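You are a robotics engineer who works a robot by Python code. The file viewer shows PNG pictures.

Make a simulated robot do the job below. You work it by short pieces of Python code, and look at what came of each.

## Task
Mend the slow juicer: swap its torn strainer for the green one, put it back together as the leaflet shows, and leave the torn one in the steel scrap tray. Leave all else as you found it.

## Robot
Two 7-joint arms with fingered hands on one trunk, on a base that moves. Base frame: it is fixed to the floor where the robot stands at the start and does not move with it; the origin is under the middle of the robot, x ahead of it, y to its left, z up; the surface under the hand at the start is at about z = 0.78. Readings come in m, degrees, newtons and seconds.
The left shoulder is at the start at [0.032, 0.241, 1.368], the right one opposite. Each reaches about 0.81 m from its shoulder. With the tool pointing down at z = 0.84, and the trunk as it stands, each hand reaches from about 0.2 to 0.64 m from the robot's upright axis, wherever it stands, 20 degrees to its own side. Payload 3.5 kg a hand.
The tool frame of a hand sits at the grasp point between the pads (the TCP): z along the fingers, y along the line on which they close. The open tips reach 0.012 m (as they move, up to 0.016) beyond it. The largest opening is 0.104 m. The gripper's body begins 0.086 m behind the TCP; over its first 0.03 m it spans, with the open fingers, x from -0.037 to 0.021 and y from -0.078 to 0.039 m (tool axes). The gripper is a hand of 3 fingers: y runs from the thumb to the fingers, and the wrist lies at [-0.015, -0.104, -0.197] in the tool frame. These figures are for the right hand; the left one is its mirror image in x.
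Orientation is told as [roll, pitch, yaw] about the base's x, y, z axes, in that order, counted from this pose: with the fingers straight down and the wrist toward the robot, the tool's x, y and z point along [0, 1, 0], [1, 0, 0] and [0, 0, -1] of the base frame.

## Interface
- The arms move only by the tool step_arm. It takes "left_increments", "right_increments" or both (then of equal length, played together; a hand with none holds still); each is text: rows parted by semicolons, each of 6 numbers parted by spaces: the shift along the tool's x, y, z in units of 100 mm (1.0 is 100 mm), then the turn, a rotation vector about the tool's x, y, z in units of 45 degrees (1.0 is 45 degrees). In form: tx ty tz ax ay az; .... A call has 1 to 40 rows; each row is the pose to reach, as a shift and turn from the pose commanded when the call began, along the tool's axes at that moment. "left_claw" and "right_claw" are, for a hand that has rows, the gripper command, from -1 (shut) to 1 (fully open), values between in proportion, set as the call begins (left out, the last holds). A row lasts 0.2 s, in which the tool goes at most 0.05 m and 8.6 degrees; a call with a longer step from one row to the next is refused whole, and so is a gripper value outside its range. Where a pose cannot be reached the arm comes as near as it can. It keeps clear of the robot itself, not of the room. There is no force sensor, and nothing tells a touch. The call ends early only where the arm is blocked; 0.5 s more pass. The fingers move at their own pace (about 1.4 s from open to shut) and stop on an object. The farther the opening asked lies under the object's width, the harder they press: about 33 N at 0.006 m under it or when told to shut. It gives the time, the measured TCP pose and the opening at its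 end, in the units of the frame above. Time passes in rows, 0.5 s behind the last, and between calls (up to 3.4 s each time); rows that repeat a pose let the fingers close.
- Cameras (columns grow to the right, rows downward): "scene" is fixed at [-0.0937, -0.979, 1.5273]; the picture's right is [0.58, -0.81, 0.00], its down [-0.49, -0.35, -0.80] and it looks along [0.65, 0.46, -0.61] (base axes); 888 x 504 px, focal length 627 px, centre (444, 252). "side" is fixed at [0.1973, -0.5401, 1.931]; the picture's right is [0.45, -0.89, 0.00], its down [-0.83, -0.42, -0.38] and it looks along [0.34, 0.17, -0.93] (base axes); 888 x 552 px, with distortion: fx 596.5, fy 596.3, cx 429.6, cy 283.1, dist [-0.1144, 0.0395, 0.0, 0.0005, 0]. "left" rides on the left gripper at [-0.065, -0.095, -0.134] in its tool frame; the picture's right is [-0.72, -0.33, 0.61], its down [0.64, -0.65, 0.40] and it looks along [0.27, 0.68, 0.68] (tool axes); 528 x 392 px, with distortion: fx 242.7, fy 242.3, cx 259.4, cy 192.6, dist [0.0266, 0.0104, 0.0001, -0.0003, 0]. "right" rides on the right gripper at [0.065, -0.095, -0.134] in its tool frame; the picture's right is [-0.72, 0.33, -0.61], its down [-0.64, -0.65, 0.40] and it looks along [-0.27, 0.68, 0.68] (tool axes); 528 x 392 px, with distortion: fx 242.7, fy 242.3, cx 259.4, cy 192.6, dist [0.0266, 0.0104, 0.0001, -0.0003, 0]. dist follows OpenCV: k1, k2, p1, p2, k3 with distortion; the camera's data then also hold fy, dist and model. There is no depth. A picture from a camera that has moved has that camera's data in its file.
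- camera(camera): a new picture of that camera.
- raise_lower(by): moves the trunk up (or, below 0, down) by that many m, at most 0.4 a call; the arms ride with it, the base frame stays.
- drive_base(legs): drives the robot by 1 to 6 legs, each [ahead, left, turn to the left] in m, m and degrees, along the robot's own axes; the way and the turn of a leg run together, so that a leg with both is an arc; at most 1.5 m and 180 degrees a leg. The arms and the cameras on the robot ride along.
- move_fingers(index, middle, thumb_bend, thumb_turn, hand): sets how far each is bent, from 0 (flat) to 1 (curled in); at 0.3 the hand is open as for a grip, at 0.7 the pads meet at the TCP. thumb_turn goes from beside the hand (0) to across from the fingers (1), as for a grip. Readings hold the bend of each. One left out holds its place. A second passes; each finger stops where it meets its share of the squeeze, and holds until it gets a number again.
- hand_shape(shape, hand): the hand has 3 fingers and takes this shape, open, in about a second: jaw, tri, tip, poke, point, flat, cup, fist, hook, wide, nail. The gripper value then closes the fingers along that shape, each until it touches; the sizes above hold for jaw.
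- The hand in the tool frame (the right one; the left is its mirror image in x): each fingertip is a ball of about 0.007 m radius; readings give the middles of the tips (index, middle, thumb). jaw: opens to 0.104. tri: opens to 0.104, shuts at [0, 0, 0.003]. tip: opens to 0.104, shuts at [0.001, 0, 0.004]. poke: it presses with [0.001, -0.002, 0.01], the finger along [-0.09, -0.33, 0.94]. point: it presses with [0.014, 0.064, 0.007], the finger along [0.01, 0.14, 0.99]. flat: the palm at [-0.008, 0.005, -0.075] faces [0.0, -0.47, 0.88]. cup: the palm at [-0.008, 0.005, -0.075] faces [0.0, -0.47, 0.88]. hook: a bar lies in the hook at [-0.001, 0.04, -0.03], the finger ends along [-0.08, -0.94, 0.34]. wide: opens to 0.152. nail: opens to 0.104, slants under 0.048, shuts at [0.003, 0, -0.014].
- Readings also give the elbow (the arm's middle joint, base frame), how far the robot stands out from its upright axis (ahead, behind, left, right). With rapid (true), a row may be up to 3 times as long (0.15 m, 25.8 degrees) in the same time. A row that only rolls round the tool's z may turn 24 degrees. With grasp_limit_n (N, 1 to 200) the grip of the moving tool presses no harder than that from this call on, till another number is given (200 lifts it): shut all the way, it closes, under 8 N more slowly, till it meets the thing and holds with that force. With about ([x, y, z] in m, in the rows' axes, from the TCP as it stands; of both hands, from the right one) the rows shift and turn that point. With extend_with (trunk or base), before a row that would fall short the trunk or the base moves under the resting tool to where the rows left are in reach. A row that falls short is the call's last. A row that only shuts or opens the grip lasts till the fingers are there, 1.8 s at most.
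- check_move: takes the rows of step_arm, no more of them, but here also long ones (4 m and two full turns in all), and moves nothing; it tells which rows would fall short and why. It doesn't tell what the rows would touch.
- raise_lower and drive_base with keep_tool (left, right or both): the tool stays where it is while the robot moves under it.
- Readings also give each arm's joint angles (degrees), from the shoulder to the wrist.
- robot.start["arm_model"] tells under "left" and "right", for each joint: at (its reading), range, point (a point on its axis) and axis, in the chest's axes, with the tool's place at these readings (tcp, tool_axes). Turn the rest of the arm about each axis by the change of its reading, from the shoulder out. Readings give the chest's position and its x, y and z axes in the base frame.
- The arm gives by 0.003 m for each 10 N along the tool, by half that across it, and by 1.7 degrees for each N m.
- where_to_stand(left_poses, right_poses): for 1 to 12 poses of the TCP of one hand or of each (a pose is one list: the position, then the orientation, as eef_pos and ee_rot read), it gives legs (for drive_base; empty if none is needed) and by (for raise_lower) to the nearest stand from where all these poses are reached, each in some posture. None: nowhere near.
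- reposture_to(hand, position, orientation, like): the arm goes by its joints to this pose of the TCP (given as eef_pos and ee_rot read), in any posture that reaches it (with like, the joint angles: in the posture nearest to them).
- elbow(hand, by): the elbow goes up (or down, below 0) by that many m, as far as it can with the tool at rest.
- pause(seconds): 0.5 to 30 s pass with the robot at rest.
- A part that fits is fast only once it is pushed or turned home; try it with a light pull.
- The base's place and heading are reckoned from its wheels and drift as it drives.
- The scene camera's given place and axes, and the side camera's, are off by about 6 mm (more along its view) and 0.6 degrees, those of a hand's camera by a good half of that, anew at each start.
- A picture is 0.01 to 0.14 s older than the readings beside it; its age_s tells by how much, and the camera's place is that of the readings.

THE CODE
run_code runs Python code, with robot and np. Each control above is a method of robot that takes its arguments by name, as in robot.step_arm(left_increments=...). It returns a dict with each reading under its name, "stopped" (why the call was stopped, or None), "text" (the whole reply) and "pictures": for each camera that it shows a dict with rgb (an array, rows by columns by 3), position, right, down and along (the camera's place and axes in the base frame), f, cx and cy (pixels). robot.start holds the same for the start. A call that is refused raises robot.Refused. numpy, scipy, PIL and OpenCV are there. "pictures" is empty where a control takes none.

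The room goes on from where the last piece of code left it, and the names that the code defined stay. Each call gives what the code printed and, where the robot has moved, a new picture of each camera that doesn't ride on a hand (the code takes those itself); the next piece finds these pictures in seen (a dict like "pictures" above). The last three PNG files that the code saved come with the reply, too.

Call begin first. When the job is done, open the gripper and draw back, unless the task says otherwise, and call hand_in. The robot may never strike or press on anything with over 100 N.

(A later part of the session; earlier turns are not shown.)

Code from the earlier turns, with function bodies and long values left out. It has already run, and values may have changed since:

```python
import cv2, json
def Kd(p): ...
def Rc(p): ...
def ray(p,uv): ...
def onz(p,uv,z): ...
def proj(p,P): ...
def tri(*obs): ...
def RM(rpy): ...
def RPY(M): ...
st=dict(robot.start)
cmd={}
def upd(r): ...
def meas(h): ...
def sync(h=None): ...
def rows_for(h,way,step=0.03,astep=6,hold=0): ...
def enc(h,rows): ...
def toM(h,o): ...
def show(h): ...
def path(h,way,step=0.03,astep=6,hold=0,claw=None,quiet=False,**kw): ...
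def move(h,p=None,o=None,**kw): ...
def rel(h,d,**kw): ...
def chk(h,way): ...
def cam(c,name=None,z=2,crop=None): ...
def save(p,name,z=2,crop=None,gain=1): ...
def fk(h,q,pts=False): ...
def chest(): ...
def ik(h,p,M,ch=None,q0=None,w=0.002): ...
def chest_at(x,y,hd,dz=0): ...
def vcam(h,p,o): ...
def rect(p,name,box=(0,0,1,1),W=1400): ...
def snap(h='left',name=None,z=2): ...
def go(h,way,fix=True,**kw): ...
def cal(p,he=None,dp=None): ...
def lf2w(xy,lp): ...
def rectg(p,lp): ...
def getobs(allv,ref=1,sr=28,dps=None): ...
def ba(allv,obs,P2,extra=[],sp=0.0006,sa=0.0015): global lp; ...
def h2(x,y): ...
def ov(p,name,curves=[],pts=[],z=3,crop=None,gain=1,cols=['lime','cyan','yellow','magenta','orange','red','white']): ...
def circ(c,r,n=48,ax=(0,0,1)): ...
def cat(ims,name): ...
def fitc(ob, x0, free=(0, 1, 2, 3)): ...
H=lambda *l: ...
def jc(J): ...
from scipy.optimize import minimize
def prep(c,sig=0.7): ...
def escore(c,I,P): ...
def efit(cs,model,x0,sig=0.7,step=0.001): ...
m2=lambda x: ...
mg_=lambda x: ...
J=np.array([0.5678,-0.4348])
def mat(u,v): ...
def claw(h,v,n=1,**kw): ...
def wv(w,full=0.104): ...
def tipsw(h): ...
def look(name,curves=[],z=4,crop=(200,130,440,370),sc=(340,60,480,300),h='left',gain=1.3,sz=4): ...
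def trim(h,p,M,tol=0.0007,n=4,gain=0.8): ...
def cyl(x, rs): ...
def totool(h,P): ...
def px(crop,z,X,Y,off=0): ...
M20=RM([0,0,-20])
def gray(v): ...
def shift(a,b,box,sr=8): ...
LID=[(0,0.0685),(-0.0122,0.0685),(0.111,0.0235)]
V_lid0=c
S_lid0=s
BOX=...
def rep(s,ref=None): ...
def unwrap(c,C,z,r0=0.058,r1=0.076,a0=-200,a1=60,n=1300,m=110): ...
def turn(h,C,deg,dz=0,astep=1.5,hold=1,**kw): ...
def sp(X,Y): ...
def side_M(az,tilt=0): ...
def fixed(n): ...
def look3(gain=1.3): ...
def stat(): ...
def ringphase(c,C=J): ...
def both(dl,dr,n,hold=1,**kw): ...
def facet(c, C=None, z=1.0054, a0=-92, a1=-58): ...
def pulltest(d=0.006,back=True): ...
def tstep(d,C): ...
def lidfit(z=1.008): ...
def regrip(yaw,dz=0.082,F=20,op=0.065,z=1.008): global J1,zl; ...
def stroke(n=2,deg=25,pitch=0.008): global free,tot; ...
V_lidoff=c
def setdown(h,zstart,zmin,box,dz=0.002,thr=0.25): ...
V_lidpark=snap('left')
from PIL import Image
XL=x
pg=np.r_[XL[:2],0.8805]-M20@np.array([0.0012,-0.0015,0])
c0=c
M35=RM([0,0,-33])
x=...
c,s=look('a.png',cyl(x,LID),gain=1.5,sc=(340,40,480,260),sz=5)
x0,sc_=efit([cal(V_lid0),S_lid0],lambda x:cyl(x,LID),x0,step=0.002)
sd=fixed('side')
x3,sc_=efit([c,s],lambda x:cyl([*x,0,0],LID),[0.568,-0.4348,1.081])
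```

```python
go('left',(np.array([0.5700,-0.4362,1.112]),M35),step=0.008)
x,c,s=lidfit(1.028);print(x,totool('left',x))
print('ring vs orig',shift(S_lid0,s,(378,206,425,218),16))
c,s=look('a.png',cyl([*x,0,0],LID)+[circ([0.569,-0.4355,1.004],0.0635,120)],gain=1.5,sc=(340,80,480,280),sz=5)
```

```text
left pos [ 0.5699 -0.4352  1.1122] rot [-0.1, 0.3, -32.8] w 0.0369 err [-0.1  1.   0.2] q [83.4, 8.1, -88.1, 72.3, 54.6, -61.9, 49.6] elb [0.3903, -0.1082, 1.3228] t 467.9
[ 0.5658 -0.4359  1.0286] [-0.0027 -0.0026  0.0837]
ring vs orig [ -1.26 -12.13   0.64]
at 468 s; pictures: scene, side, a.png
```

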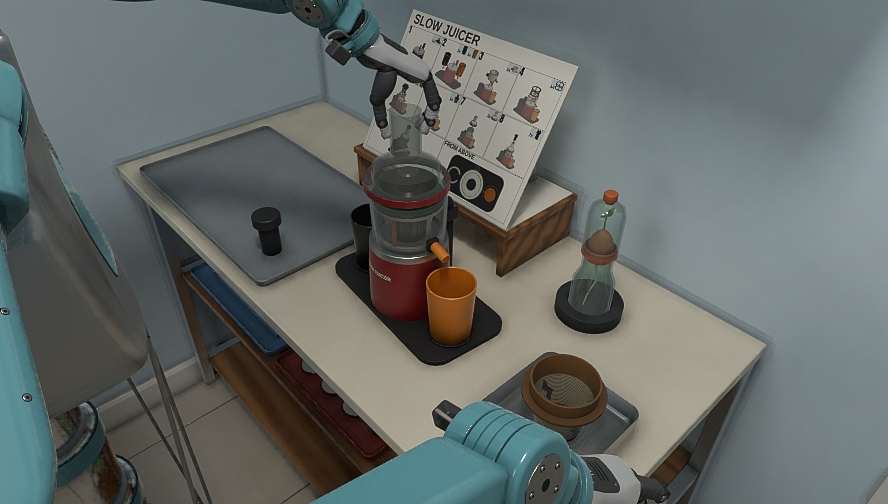

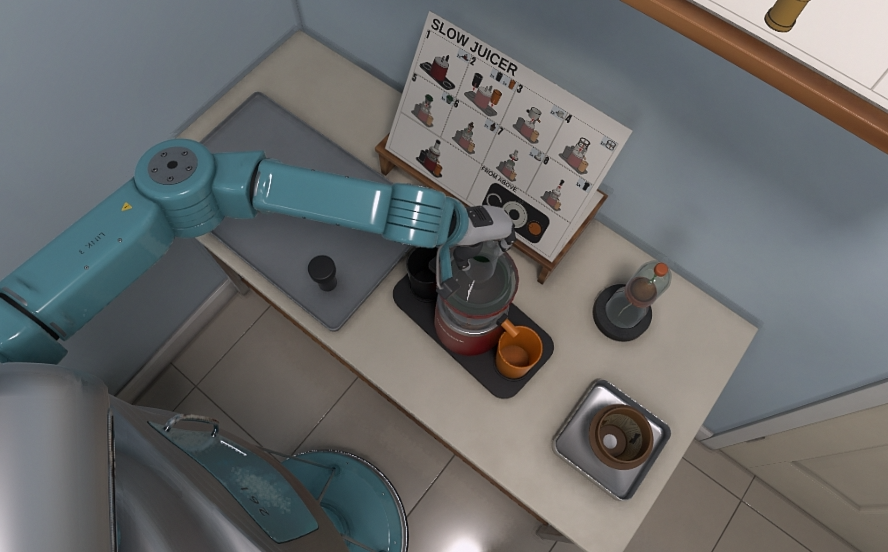

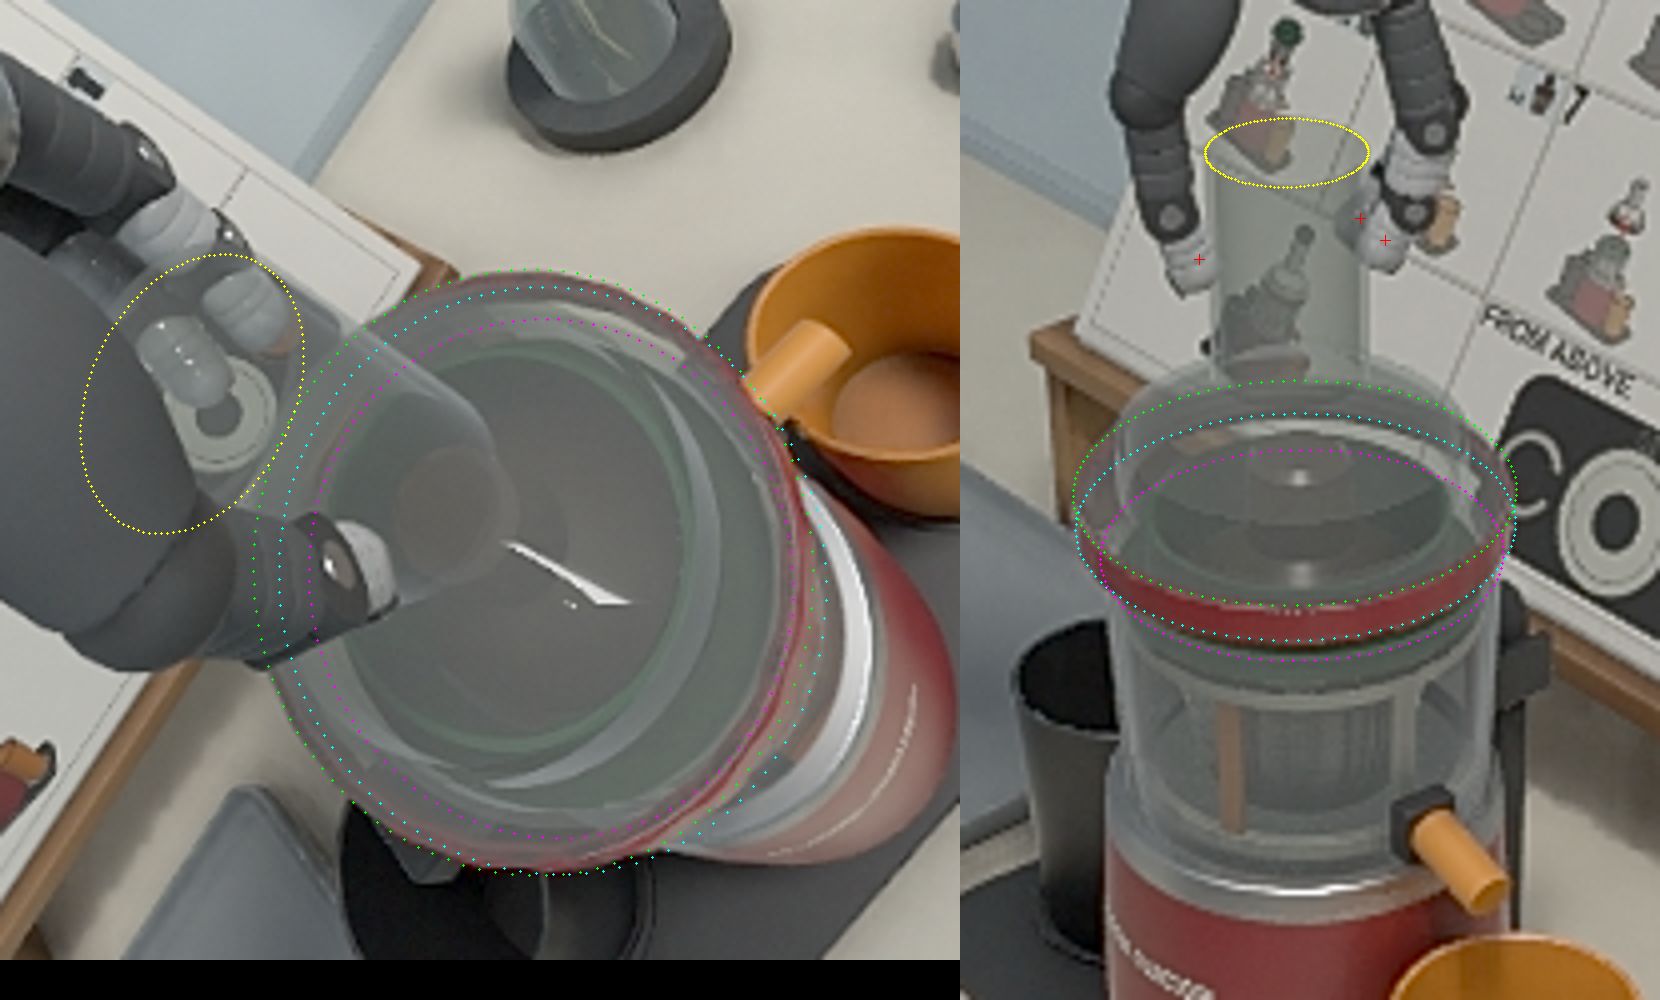

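```python
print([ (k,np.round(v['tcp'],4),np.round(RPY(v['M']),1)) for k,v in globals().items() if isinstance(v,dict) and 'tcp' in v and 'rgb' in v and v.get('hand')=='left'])
def redmask(p):
    r=p['rgb'].astype(np.float32);return cv2.GaussianBlur(r[...,0]-0.5*(r[...,1]+r[...,2]),(0,0),0.8)
def ringfit(cs,x0,r=0.0685):
    # near half outer wall of the red ring: maximise redness along its mid line
    Ms=[redmask(c) for c in cs]
    def f(x):
        t=0
        for c,m in zip(cs,Ms):
            d=c['position'][:2]-x[:2];a0=np.arctan2(d[1],d[0]);a=a0+np.radians(np.linspace(-180,180,240))
            for dz in (-0.003,-0.006,-0.009):
                P=np.c_[x[0]+r*np.cos(a),x[1]+r*np.sin(a),np.full_like(a,x[2]+dz)]
                uv=proj(c,P).astype(np.float32)
                v=cv2.remap(m,uv[:,0][None],uv[:,1][None],cv2.INTER_CUBIC)[0]
                t-=np.clip(v,0,25).mean()
        return t
    x0=np.array(x0,float)
    s=minimize(f,x0,method='Nelder-Mead',options=dict(initial_simplex=np.vstack([x0,x0+0.001*np.eye(3)]),xatol=2e-5,fatol=1e-4));return s.x,-s.fun
print('orig',ringfit([cal(V_lid0),S_lid0],[*J,1.006]))
print('now',ringfit([c,s],[*J,1.028]),meas('left')[0])
print('orig hand only',ringfit([cal(V_lid0)],[*J,1.006]))
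print('now hand only',ringfit([c],[*J,1.028]))
print('lifted hand only',totool('left',ringfit([c],[*J,1.028])[0]))
```

```text
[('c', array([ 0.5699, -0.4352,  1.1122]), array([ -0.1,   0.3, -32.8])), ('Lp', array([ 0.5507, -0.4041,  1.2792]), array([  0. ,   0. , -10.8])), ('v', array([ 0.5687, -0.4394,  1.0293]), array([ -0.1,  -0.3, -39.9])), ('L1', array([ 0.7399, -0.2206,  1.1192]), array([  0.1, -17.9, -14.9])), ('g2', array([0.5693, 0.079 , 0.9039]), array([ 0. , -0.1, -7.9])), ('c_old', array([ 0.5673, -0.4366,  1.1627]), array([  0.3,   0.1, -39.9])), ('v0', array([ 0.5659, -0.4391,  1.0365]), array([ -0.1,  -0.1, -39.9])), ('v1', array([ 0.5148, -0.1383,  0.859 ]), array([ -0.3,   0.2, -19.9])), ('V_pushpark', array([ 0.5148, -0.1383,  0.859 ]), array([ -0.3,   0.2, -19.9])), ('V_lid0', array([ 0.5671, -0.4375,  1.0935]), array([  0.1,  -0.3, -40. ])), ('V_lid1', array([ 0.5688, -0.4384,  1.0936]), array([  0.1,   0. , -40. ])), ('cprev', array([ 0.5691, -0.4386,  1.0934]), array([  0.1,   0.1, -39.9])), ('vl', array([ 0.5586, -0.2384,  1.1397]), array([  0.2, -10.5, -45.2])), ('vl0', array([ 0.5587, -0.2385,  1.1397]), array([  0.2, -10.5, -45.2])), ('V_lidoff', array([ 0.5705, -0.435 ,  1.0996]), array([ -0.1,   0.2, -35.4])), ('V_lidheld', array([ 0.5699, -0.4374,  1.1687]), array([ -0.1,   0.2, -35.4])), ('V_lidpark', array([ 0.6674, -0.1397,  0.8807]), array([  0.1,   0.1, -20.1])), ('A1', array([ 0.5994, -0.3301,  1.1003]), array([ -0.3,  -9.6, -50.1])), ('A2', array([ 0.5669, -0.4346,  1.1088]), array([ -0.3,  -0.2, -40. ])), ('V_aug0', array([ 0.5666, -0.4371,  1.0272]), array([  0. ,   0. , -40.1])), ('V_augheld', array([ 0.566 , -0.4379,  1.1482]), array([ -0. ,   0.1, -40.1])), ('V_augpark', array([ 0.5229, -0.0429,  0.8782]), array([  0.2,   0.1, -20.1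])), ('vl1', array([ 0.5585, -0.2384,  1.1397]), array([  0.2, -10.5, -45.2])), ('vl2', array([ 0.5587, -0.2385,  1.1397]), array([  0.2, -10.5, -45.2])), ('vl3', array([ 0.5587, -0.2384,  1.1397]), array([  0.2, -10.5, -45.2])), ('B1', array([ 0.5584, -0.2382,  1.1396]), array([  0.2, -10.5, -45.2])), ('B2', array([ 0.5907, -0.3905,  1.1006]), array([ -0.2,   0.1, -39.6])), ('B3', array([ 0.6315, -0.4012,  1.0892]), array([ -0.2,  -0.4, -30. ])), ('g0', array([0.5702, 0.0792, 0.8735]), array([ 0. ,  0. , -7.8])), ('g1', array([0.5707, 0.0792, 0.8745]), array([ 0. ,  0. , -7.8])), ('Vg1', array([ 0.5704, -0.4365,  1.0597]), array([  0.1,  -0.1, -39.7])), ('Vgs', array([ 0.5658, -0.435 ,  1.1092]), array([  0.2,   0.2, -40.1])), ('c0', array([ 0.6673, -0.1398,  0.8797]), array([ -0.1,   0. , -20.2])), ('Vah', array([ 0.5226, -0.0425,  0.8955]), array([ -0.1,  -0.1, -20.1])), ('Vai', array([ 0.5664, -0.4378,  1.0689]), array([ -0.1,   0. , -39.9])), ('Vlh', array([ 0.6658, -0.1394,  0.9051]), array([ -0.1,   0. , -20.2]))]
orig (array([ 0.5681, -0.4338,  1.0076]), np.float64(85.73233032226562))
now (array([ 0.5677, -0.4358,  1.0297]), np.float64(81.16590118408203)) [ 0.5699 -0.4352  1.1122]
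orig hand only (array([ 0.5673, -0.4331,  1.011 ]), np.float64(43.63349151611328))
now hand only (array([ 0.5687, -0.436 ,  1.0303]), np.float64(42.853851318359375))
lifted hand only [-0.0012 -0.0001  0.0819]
at 468 s; pictures: none, as the robot has not moved
```

```python
M354=RM([0,0,-35.3])
go('left',(np.array([0.5705,-0.4352,1.1035]),M354),step=0.004)
c,s=look('a.png',[],gain=1.5,sc=(340,80,480,280),sz=5)
print('off',ringfit([cal(V_lidoff)],[*J,1.017]),'now',ringfit([c],[*J,1.02]),'now2',ringfit([c,s],[*J,1.02]))
for nm,b in dict(ringtop=(305,190,355,212),ringR=(385,235,405,290),ringB=(320,335,365,355),spout=(392,203,415,230),body=(405,290,435,340),cup=(395,180,435,205)).items(): print(nm,shift(V_lidoff,c,b))
print('scene ring vs orig',shift(S_lid0,s,(378,206,425,218),16), shift(S_lid0,s,(362,190,385,215),16), shift(S_lid0,s,(430,190,453,215),16))
cat([ov(cal(V_lidoff),None,[],z=4,crop=(220,170,450,370),gain=1.5),ov(c,None,[],z=4,crop=(220,170,450,370),gain=1.5)],'b.png')
```

```text
left pos [ 0.5708 -0.4361  1.1048] rot [-0.2, -0.1, -35.0] w 0.0367 err [ 0.3 -0.9  1.3] q [82.8, 8.4, -89.2, 71.5, 55.3, -59.0, 47.5] elb [0.3916, -0.1047, 1.3207] t 470.2
off (array([ 0.5662, -0.4339,  1.0224]), np.float64(46.87043380737305)) now (array([ 0.5712, -0.4362,  1.0207]), np.float64(46.38515853881836)) now2 (array([ 0.5698, -0.4358,  1.0213]), np.float64(88.16570281982422))
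ringtop [0.75 1.27 0.99]
ringR [1.05 0.73 0.93]
ringB [0.56 0.97 0.99]
spout [3.35 2.89 0.99]
body [2.69 1.63 0.98]
cup [3.02 2.73 1.  ]
scene ring vs orig [ 0.34 -7.92  0.9 ] [ 0.52 -0.14  0.65] [ 0.36 -0.41  0.75]
at 470 s; pictures: scene, side, a.png, b.png
```

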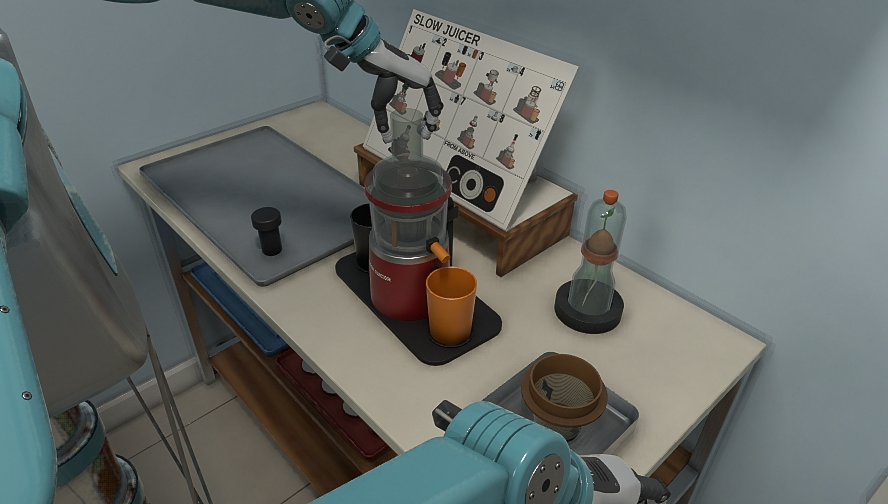

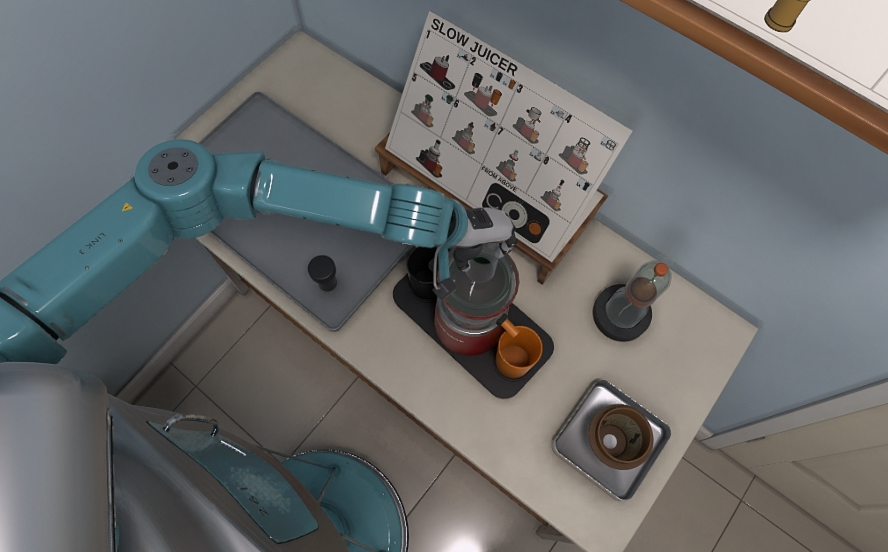

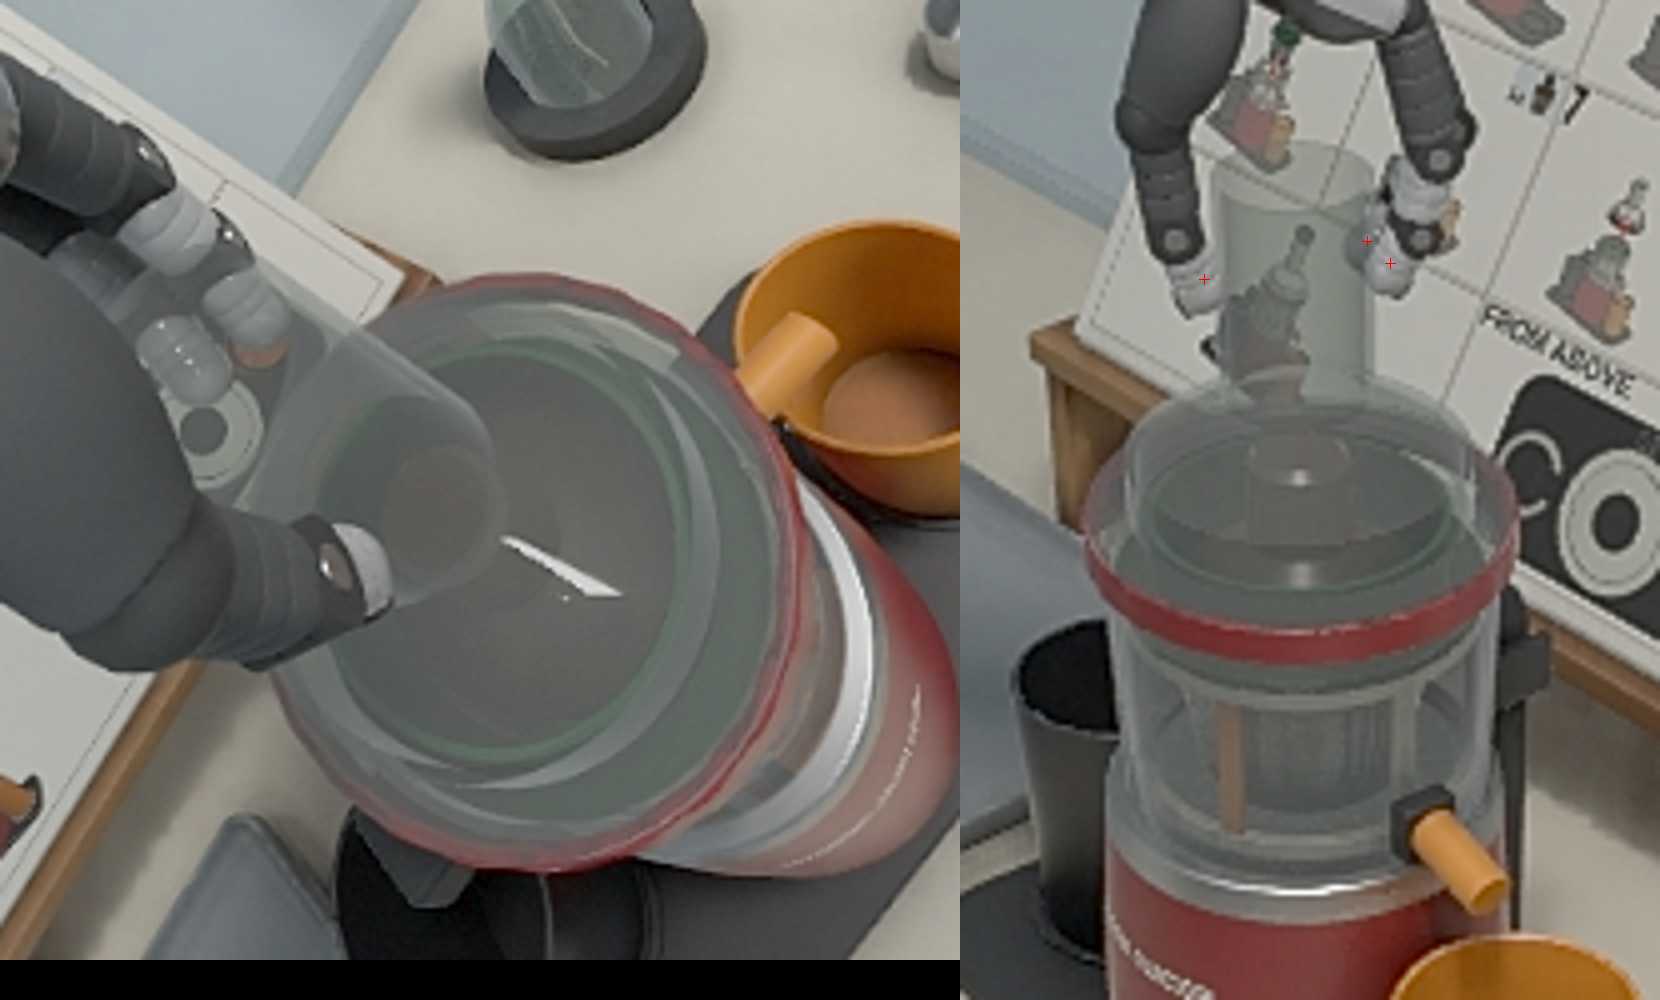

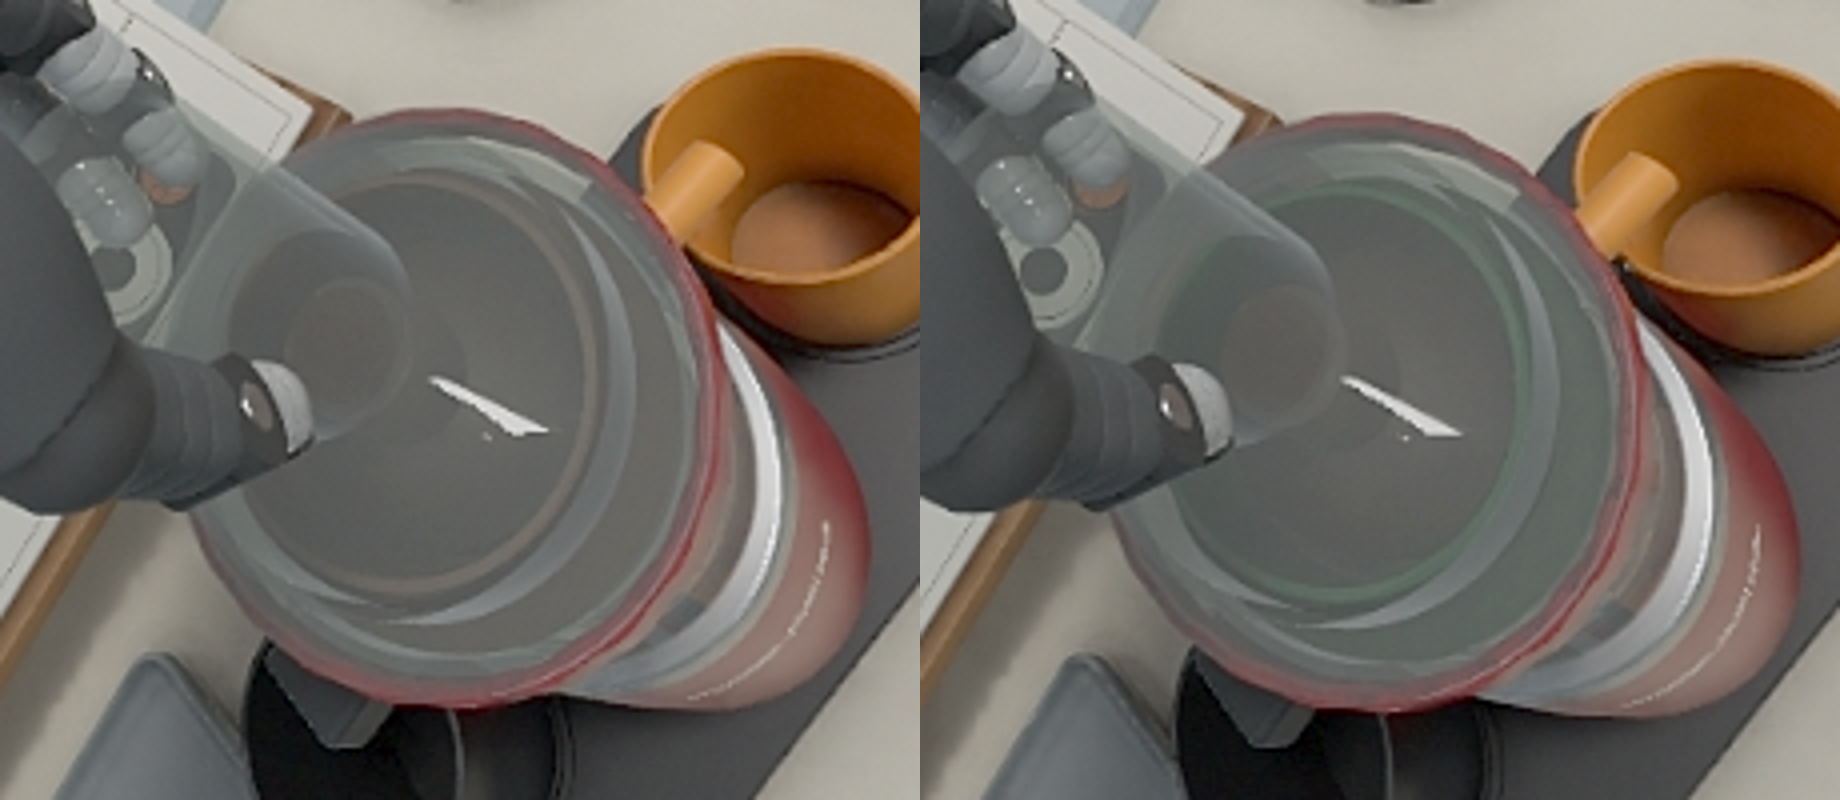

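```python
sync('left');rel('left',[-0.0008,0.0007,0],quiet=True,hold=1)
v0=snap('left');RB=(378,206,425,218)
def lstat(tag=''):
    s=fixed('scene');v=snap('left')
    a=shift(S_lid0,s,RB,12);b=shift(S_lid0,s,BOX['spout']);h=shift(v0,v,(305,190,355,212));h2=shift(v0,v,(320,335,365,355))
    print(tag,'cmdz',round(cmd['left'][0][2],4),st['left_eef_pos'],st['left_ee_rot'],'w',st['left_width'],'ring',a,'spout',b[:2],'inhand',h[:2],h2[:2],'tipx',[t[0] for t in st['left_fingertips']])
    return s,v,a,h
prev=None
for z in [1.101,1.099,1.097,1.095,1.093,1.091]:
    rel('left',[0,0,z-cmd['left'][0][2]],step=0.004,quiet=True,hold=1)
    s,v,a,h=lstat()
    if np.hypot(*h[:2])>1.0: print('touch');break
c,s=look('a.png',[],gain=1.5,sc=(340,80,480,280),sz=5)
```

```text
cmdz 1.101 [0.5703, -0.4352, 1.0999] [-0.2, -0.1, -35.0] w 0.0367 ring [ 0.76 -6.18  0.87] spout [ 0.38 -0.96] inhand [-0.2   0.06] [0.08 0.11] tipx [-0.0061, 0.0118, 0.0002]
 cmdz 1.099 [0.5688, -0.4354, 1.0985] [-0.1, 0.1, -35.1] w 0.0367 ring [-0.05 -4.79  0.89] spout [ 0.37 -0.97] inhand [-1.22 -0.71] [-1.66 -0.82] tipx [-0.0061, 0.0118, 0.001]
touch
at 472 s; pictures: scene, side, a.png
```

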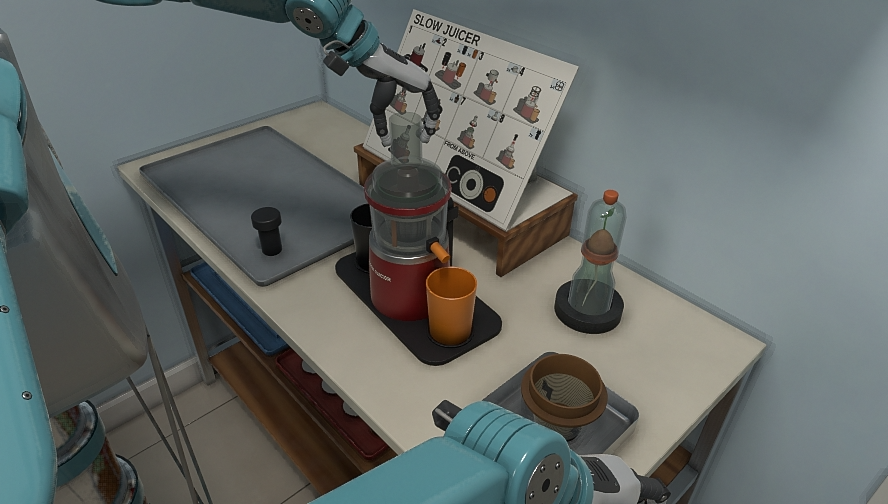

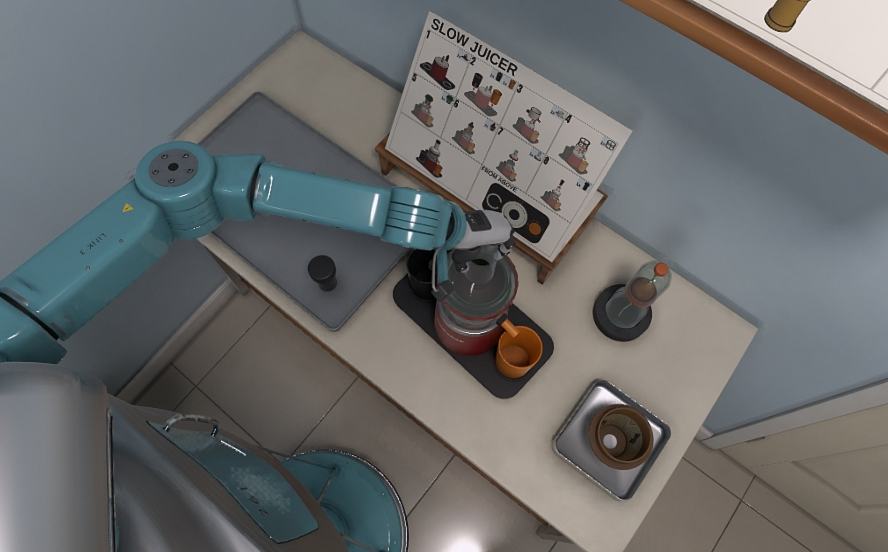

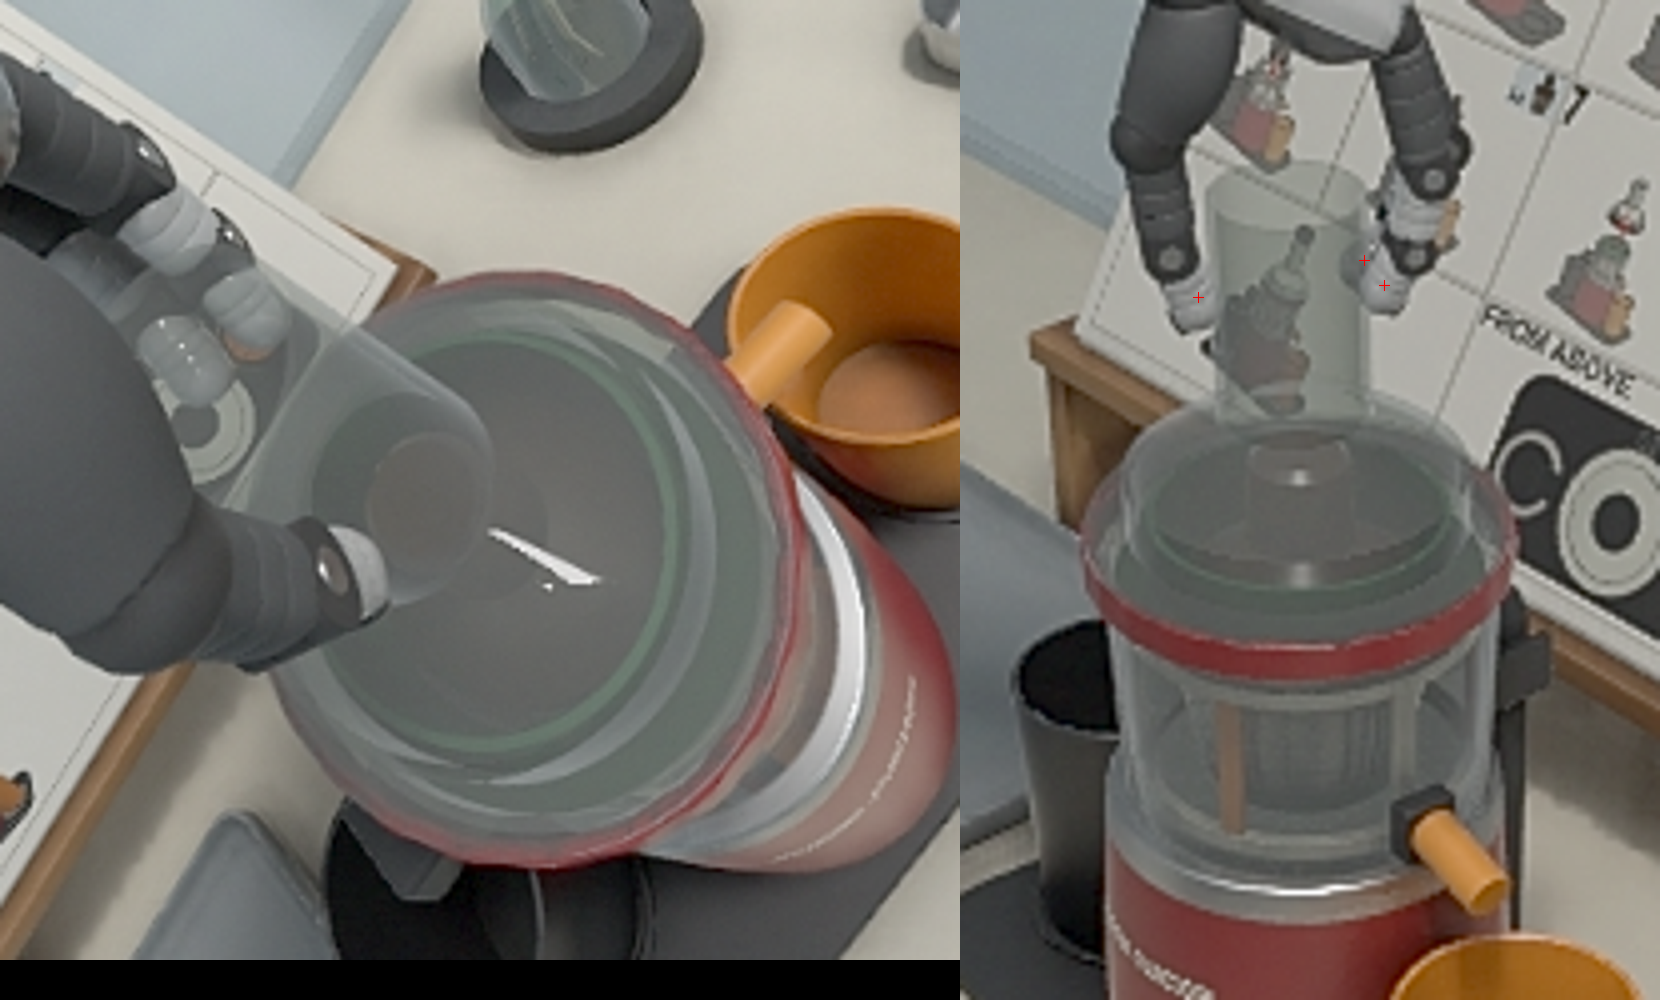

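```python
rel('left',M354@np.array([0.0012,0,0]),quiet=True,hold=1);lstat()
for z in [1.097,1.095,1.093,1.091]:
    rel('left',[0,0,z-cmd['left'][0][2]],step=0.004,quiet=True,hold=1)
    pa_=a;s,v,a,h=lstat()
    if np.hypot(*h[:2])>2.5 or a[1]-pa_[1]<0.3: print('stopped');break
c,s=look('a.png',[],gain=1.5,sc=(340,80,480,280),sz=5)
```

```text
cmdz 1.099 [0.5689, -0.4337, 1.0959] [-0.1, 0.1, -35.0] w 0.0372 ring [-0.11 -4.8   0.89] spout [ 0.37 -0.96] inhand [-0.48 -1.17] [-1.06 -1.54] tipx [-0.0061, 0.0118, 0.001]
 cmdz 1.097 [0.5705, -0.4358, 1.0952] [-0.1, 0.2, -35.0] w 0.0372 ring [-0.32 -4.66  0.87] spout [ 0.37 -0.95] inhand [-0.5  -1.97] [-0.38 -1.73] tipx [-0.0061, 0.0118, 0.001]
stopped
at 473 s; pictures: scene, side, a.png
```

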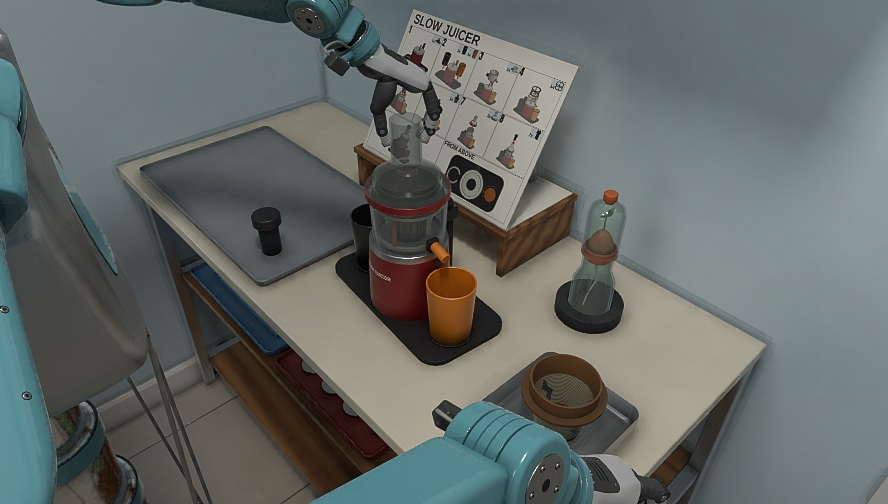

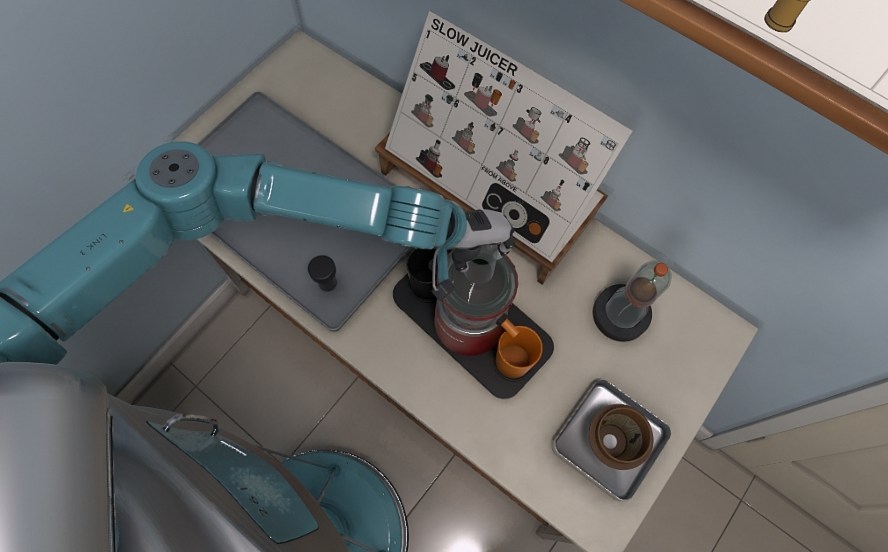

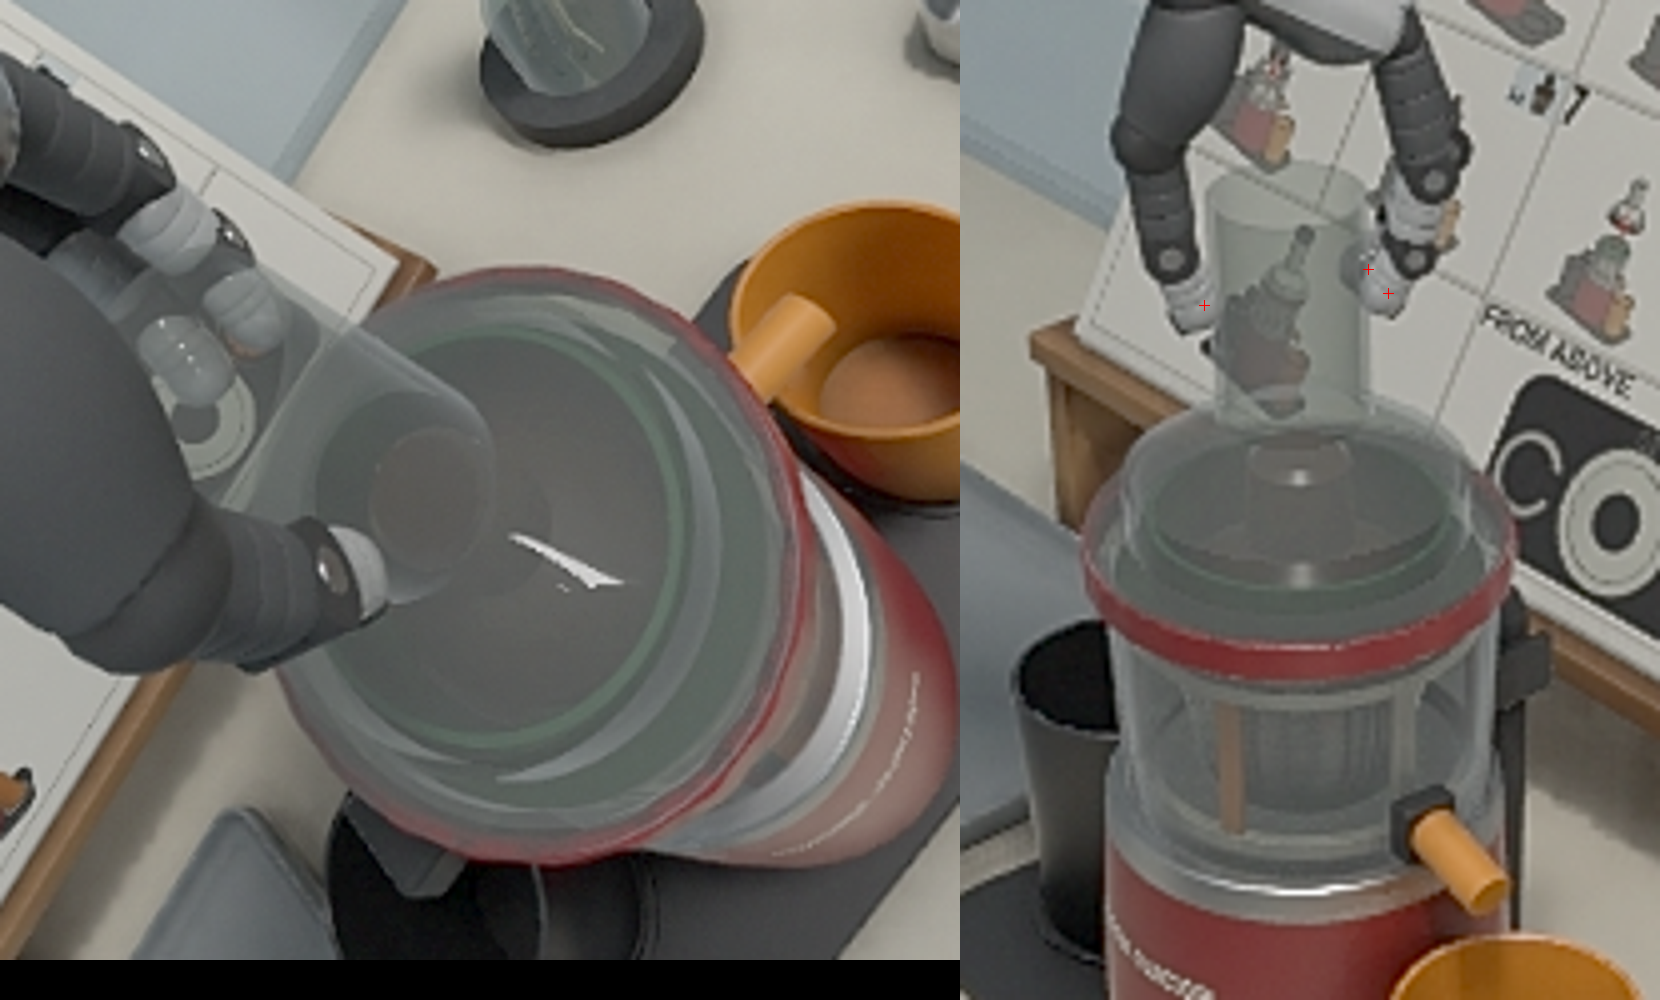

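```python
s_on,v_on=s,c
rel('left',[0,0,0.004],step=0.004,quiet=True,hold=1);s,v,a,h=lstat();c=cal(v)
def cmpoff(c):
    for nm,b in dict(ringtop=(305,190,355,212),ringB=(320,335,365,355),dome=(350,225,385,325),spout=(392,203,415,230),body=(405,290,435,340),cup=(395,180,435,205)).items(): print(nm,shift(V_lidoff,c,b),end=' ')
    print()
cmpoff(c)
def rect(c,z,C=(0.5685,-0.435),R=0.08,n=900,gain=1.8):
    g=np.linspace(-R,R,n);X,Y=np.meshgrid(g,g)
    P=np.stack([C[0]-Y,C[1]-X,np.full_like(X,z)],-1).reshape(-1,3)
    uv=proj(c,P).reshape(n,n,2).astype(np.float32)
    im=cv2.remap(c['rgb'],uv[...,0],uv[...,1],cv2.INTER_CUBIC).astype(np.float32)
    return np.clip((im-40)*gain,0,255).astype(np.uint8)
Image.fromarray(np.hstack([rect(cal(V_lidoff),1.004),rect(c,1.004)])).save('a.png')
cat([ov(S_lid0,None,[],z=8,crop=(355,150,460,240),gain=1.7),ov(s_on,None,[],z=8,crop=(355,150,460,240),gain=1.7)],'b.png')
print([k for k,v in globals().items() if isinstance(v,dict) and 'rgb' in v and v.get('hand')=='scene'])
```

```text
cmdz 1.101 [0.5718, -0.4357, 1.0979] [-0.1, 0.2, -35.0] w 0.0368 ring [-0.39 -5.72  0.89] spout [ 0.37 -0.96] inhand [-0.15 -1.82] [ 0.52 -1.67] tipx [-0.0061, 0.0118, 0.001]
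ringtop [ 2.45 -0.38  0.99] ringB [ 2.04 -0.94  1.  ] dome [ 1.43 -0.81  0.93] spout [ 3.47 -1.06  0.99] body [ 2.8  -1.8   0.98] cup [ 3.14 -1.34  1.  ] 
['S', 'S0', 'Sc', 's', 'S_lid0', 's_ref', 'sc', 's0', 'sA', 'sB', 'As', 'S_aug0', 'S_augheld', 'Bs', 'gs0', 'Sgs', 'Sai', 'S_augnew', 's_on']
at 473 s; pictures: scene, side, a.png, b.png
```

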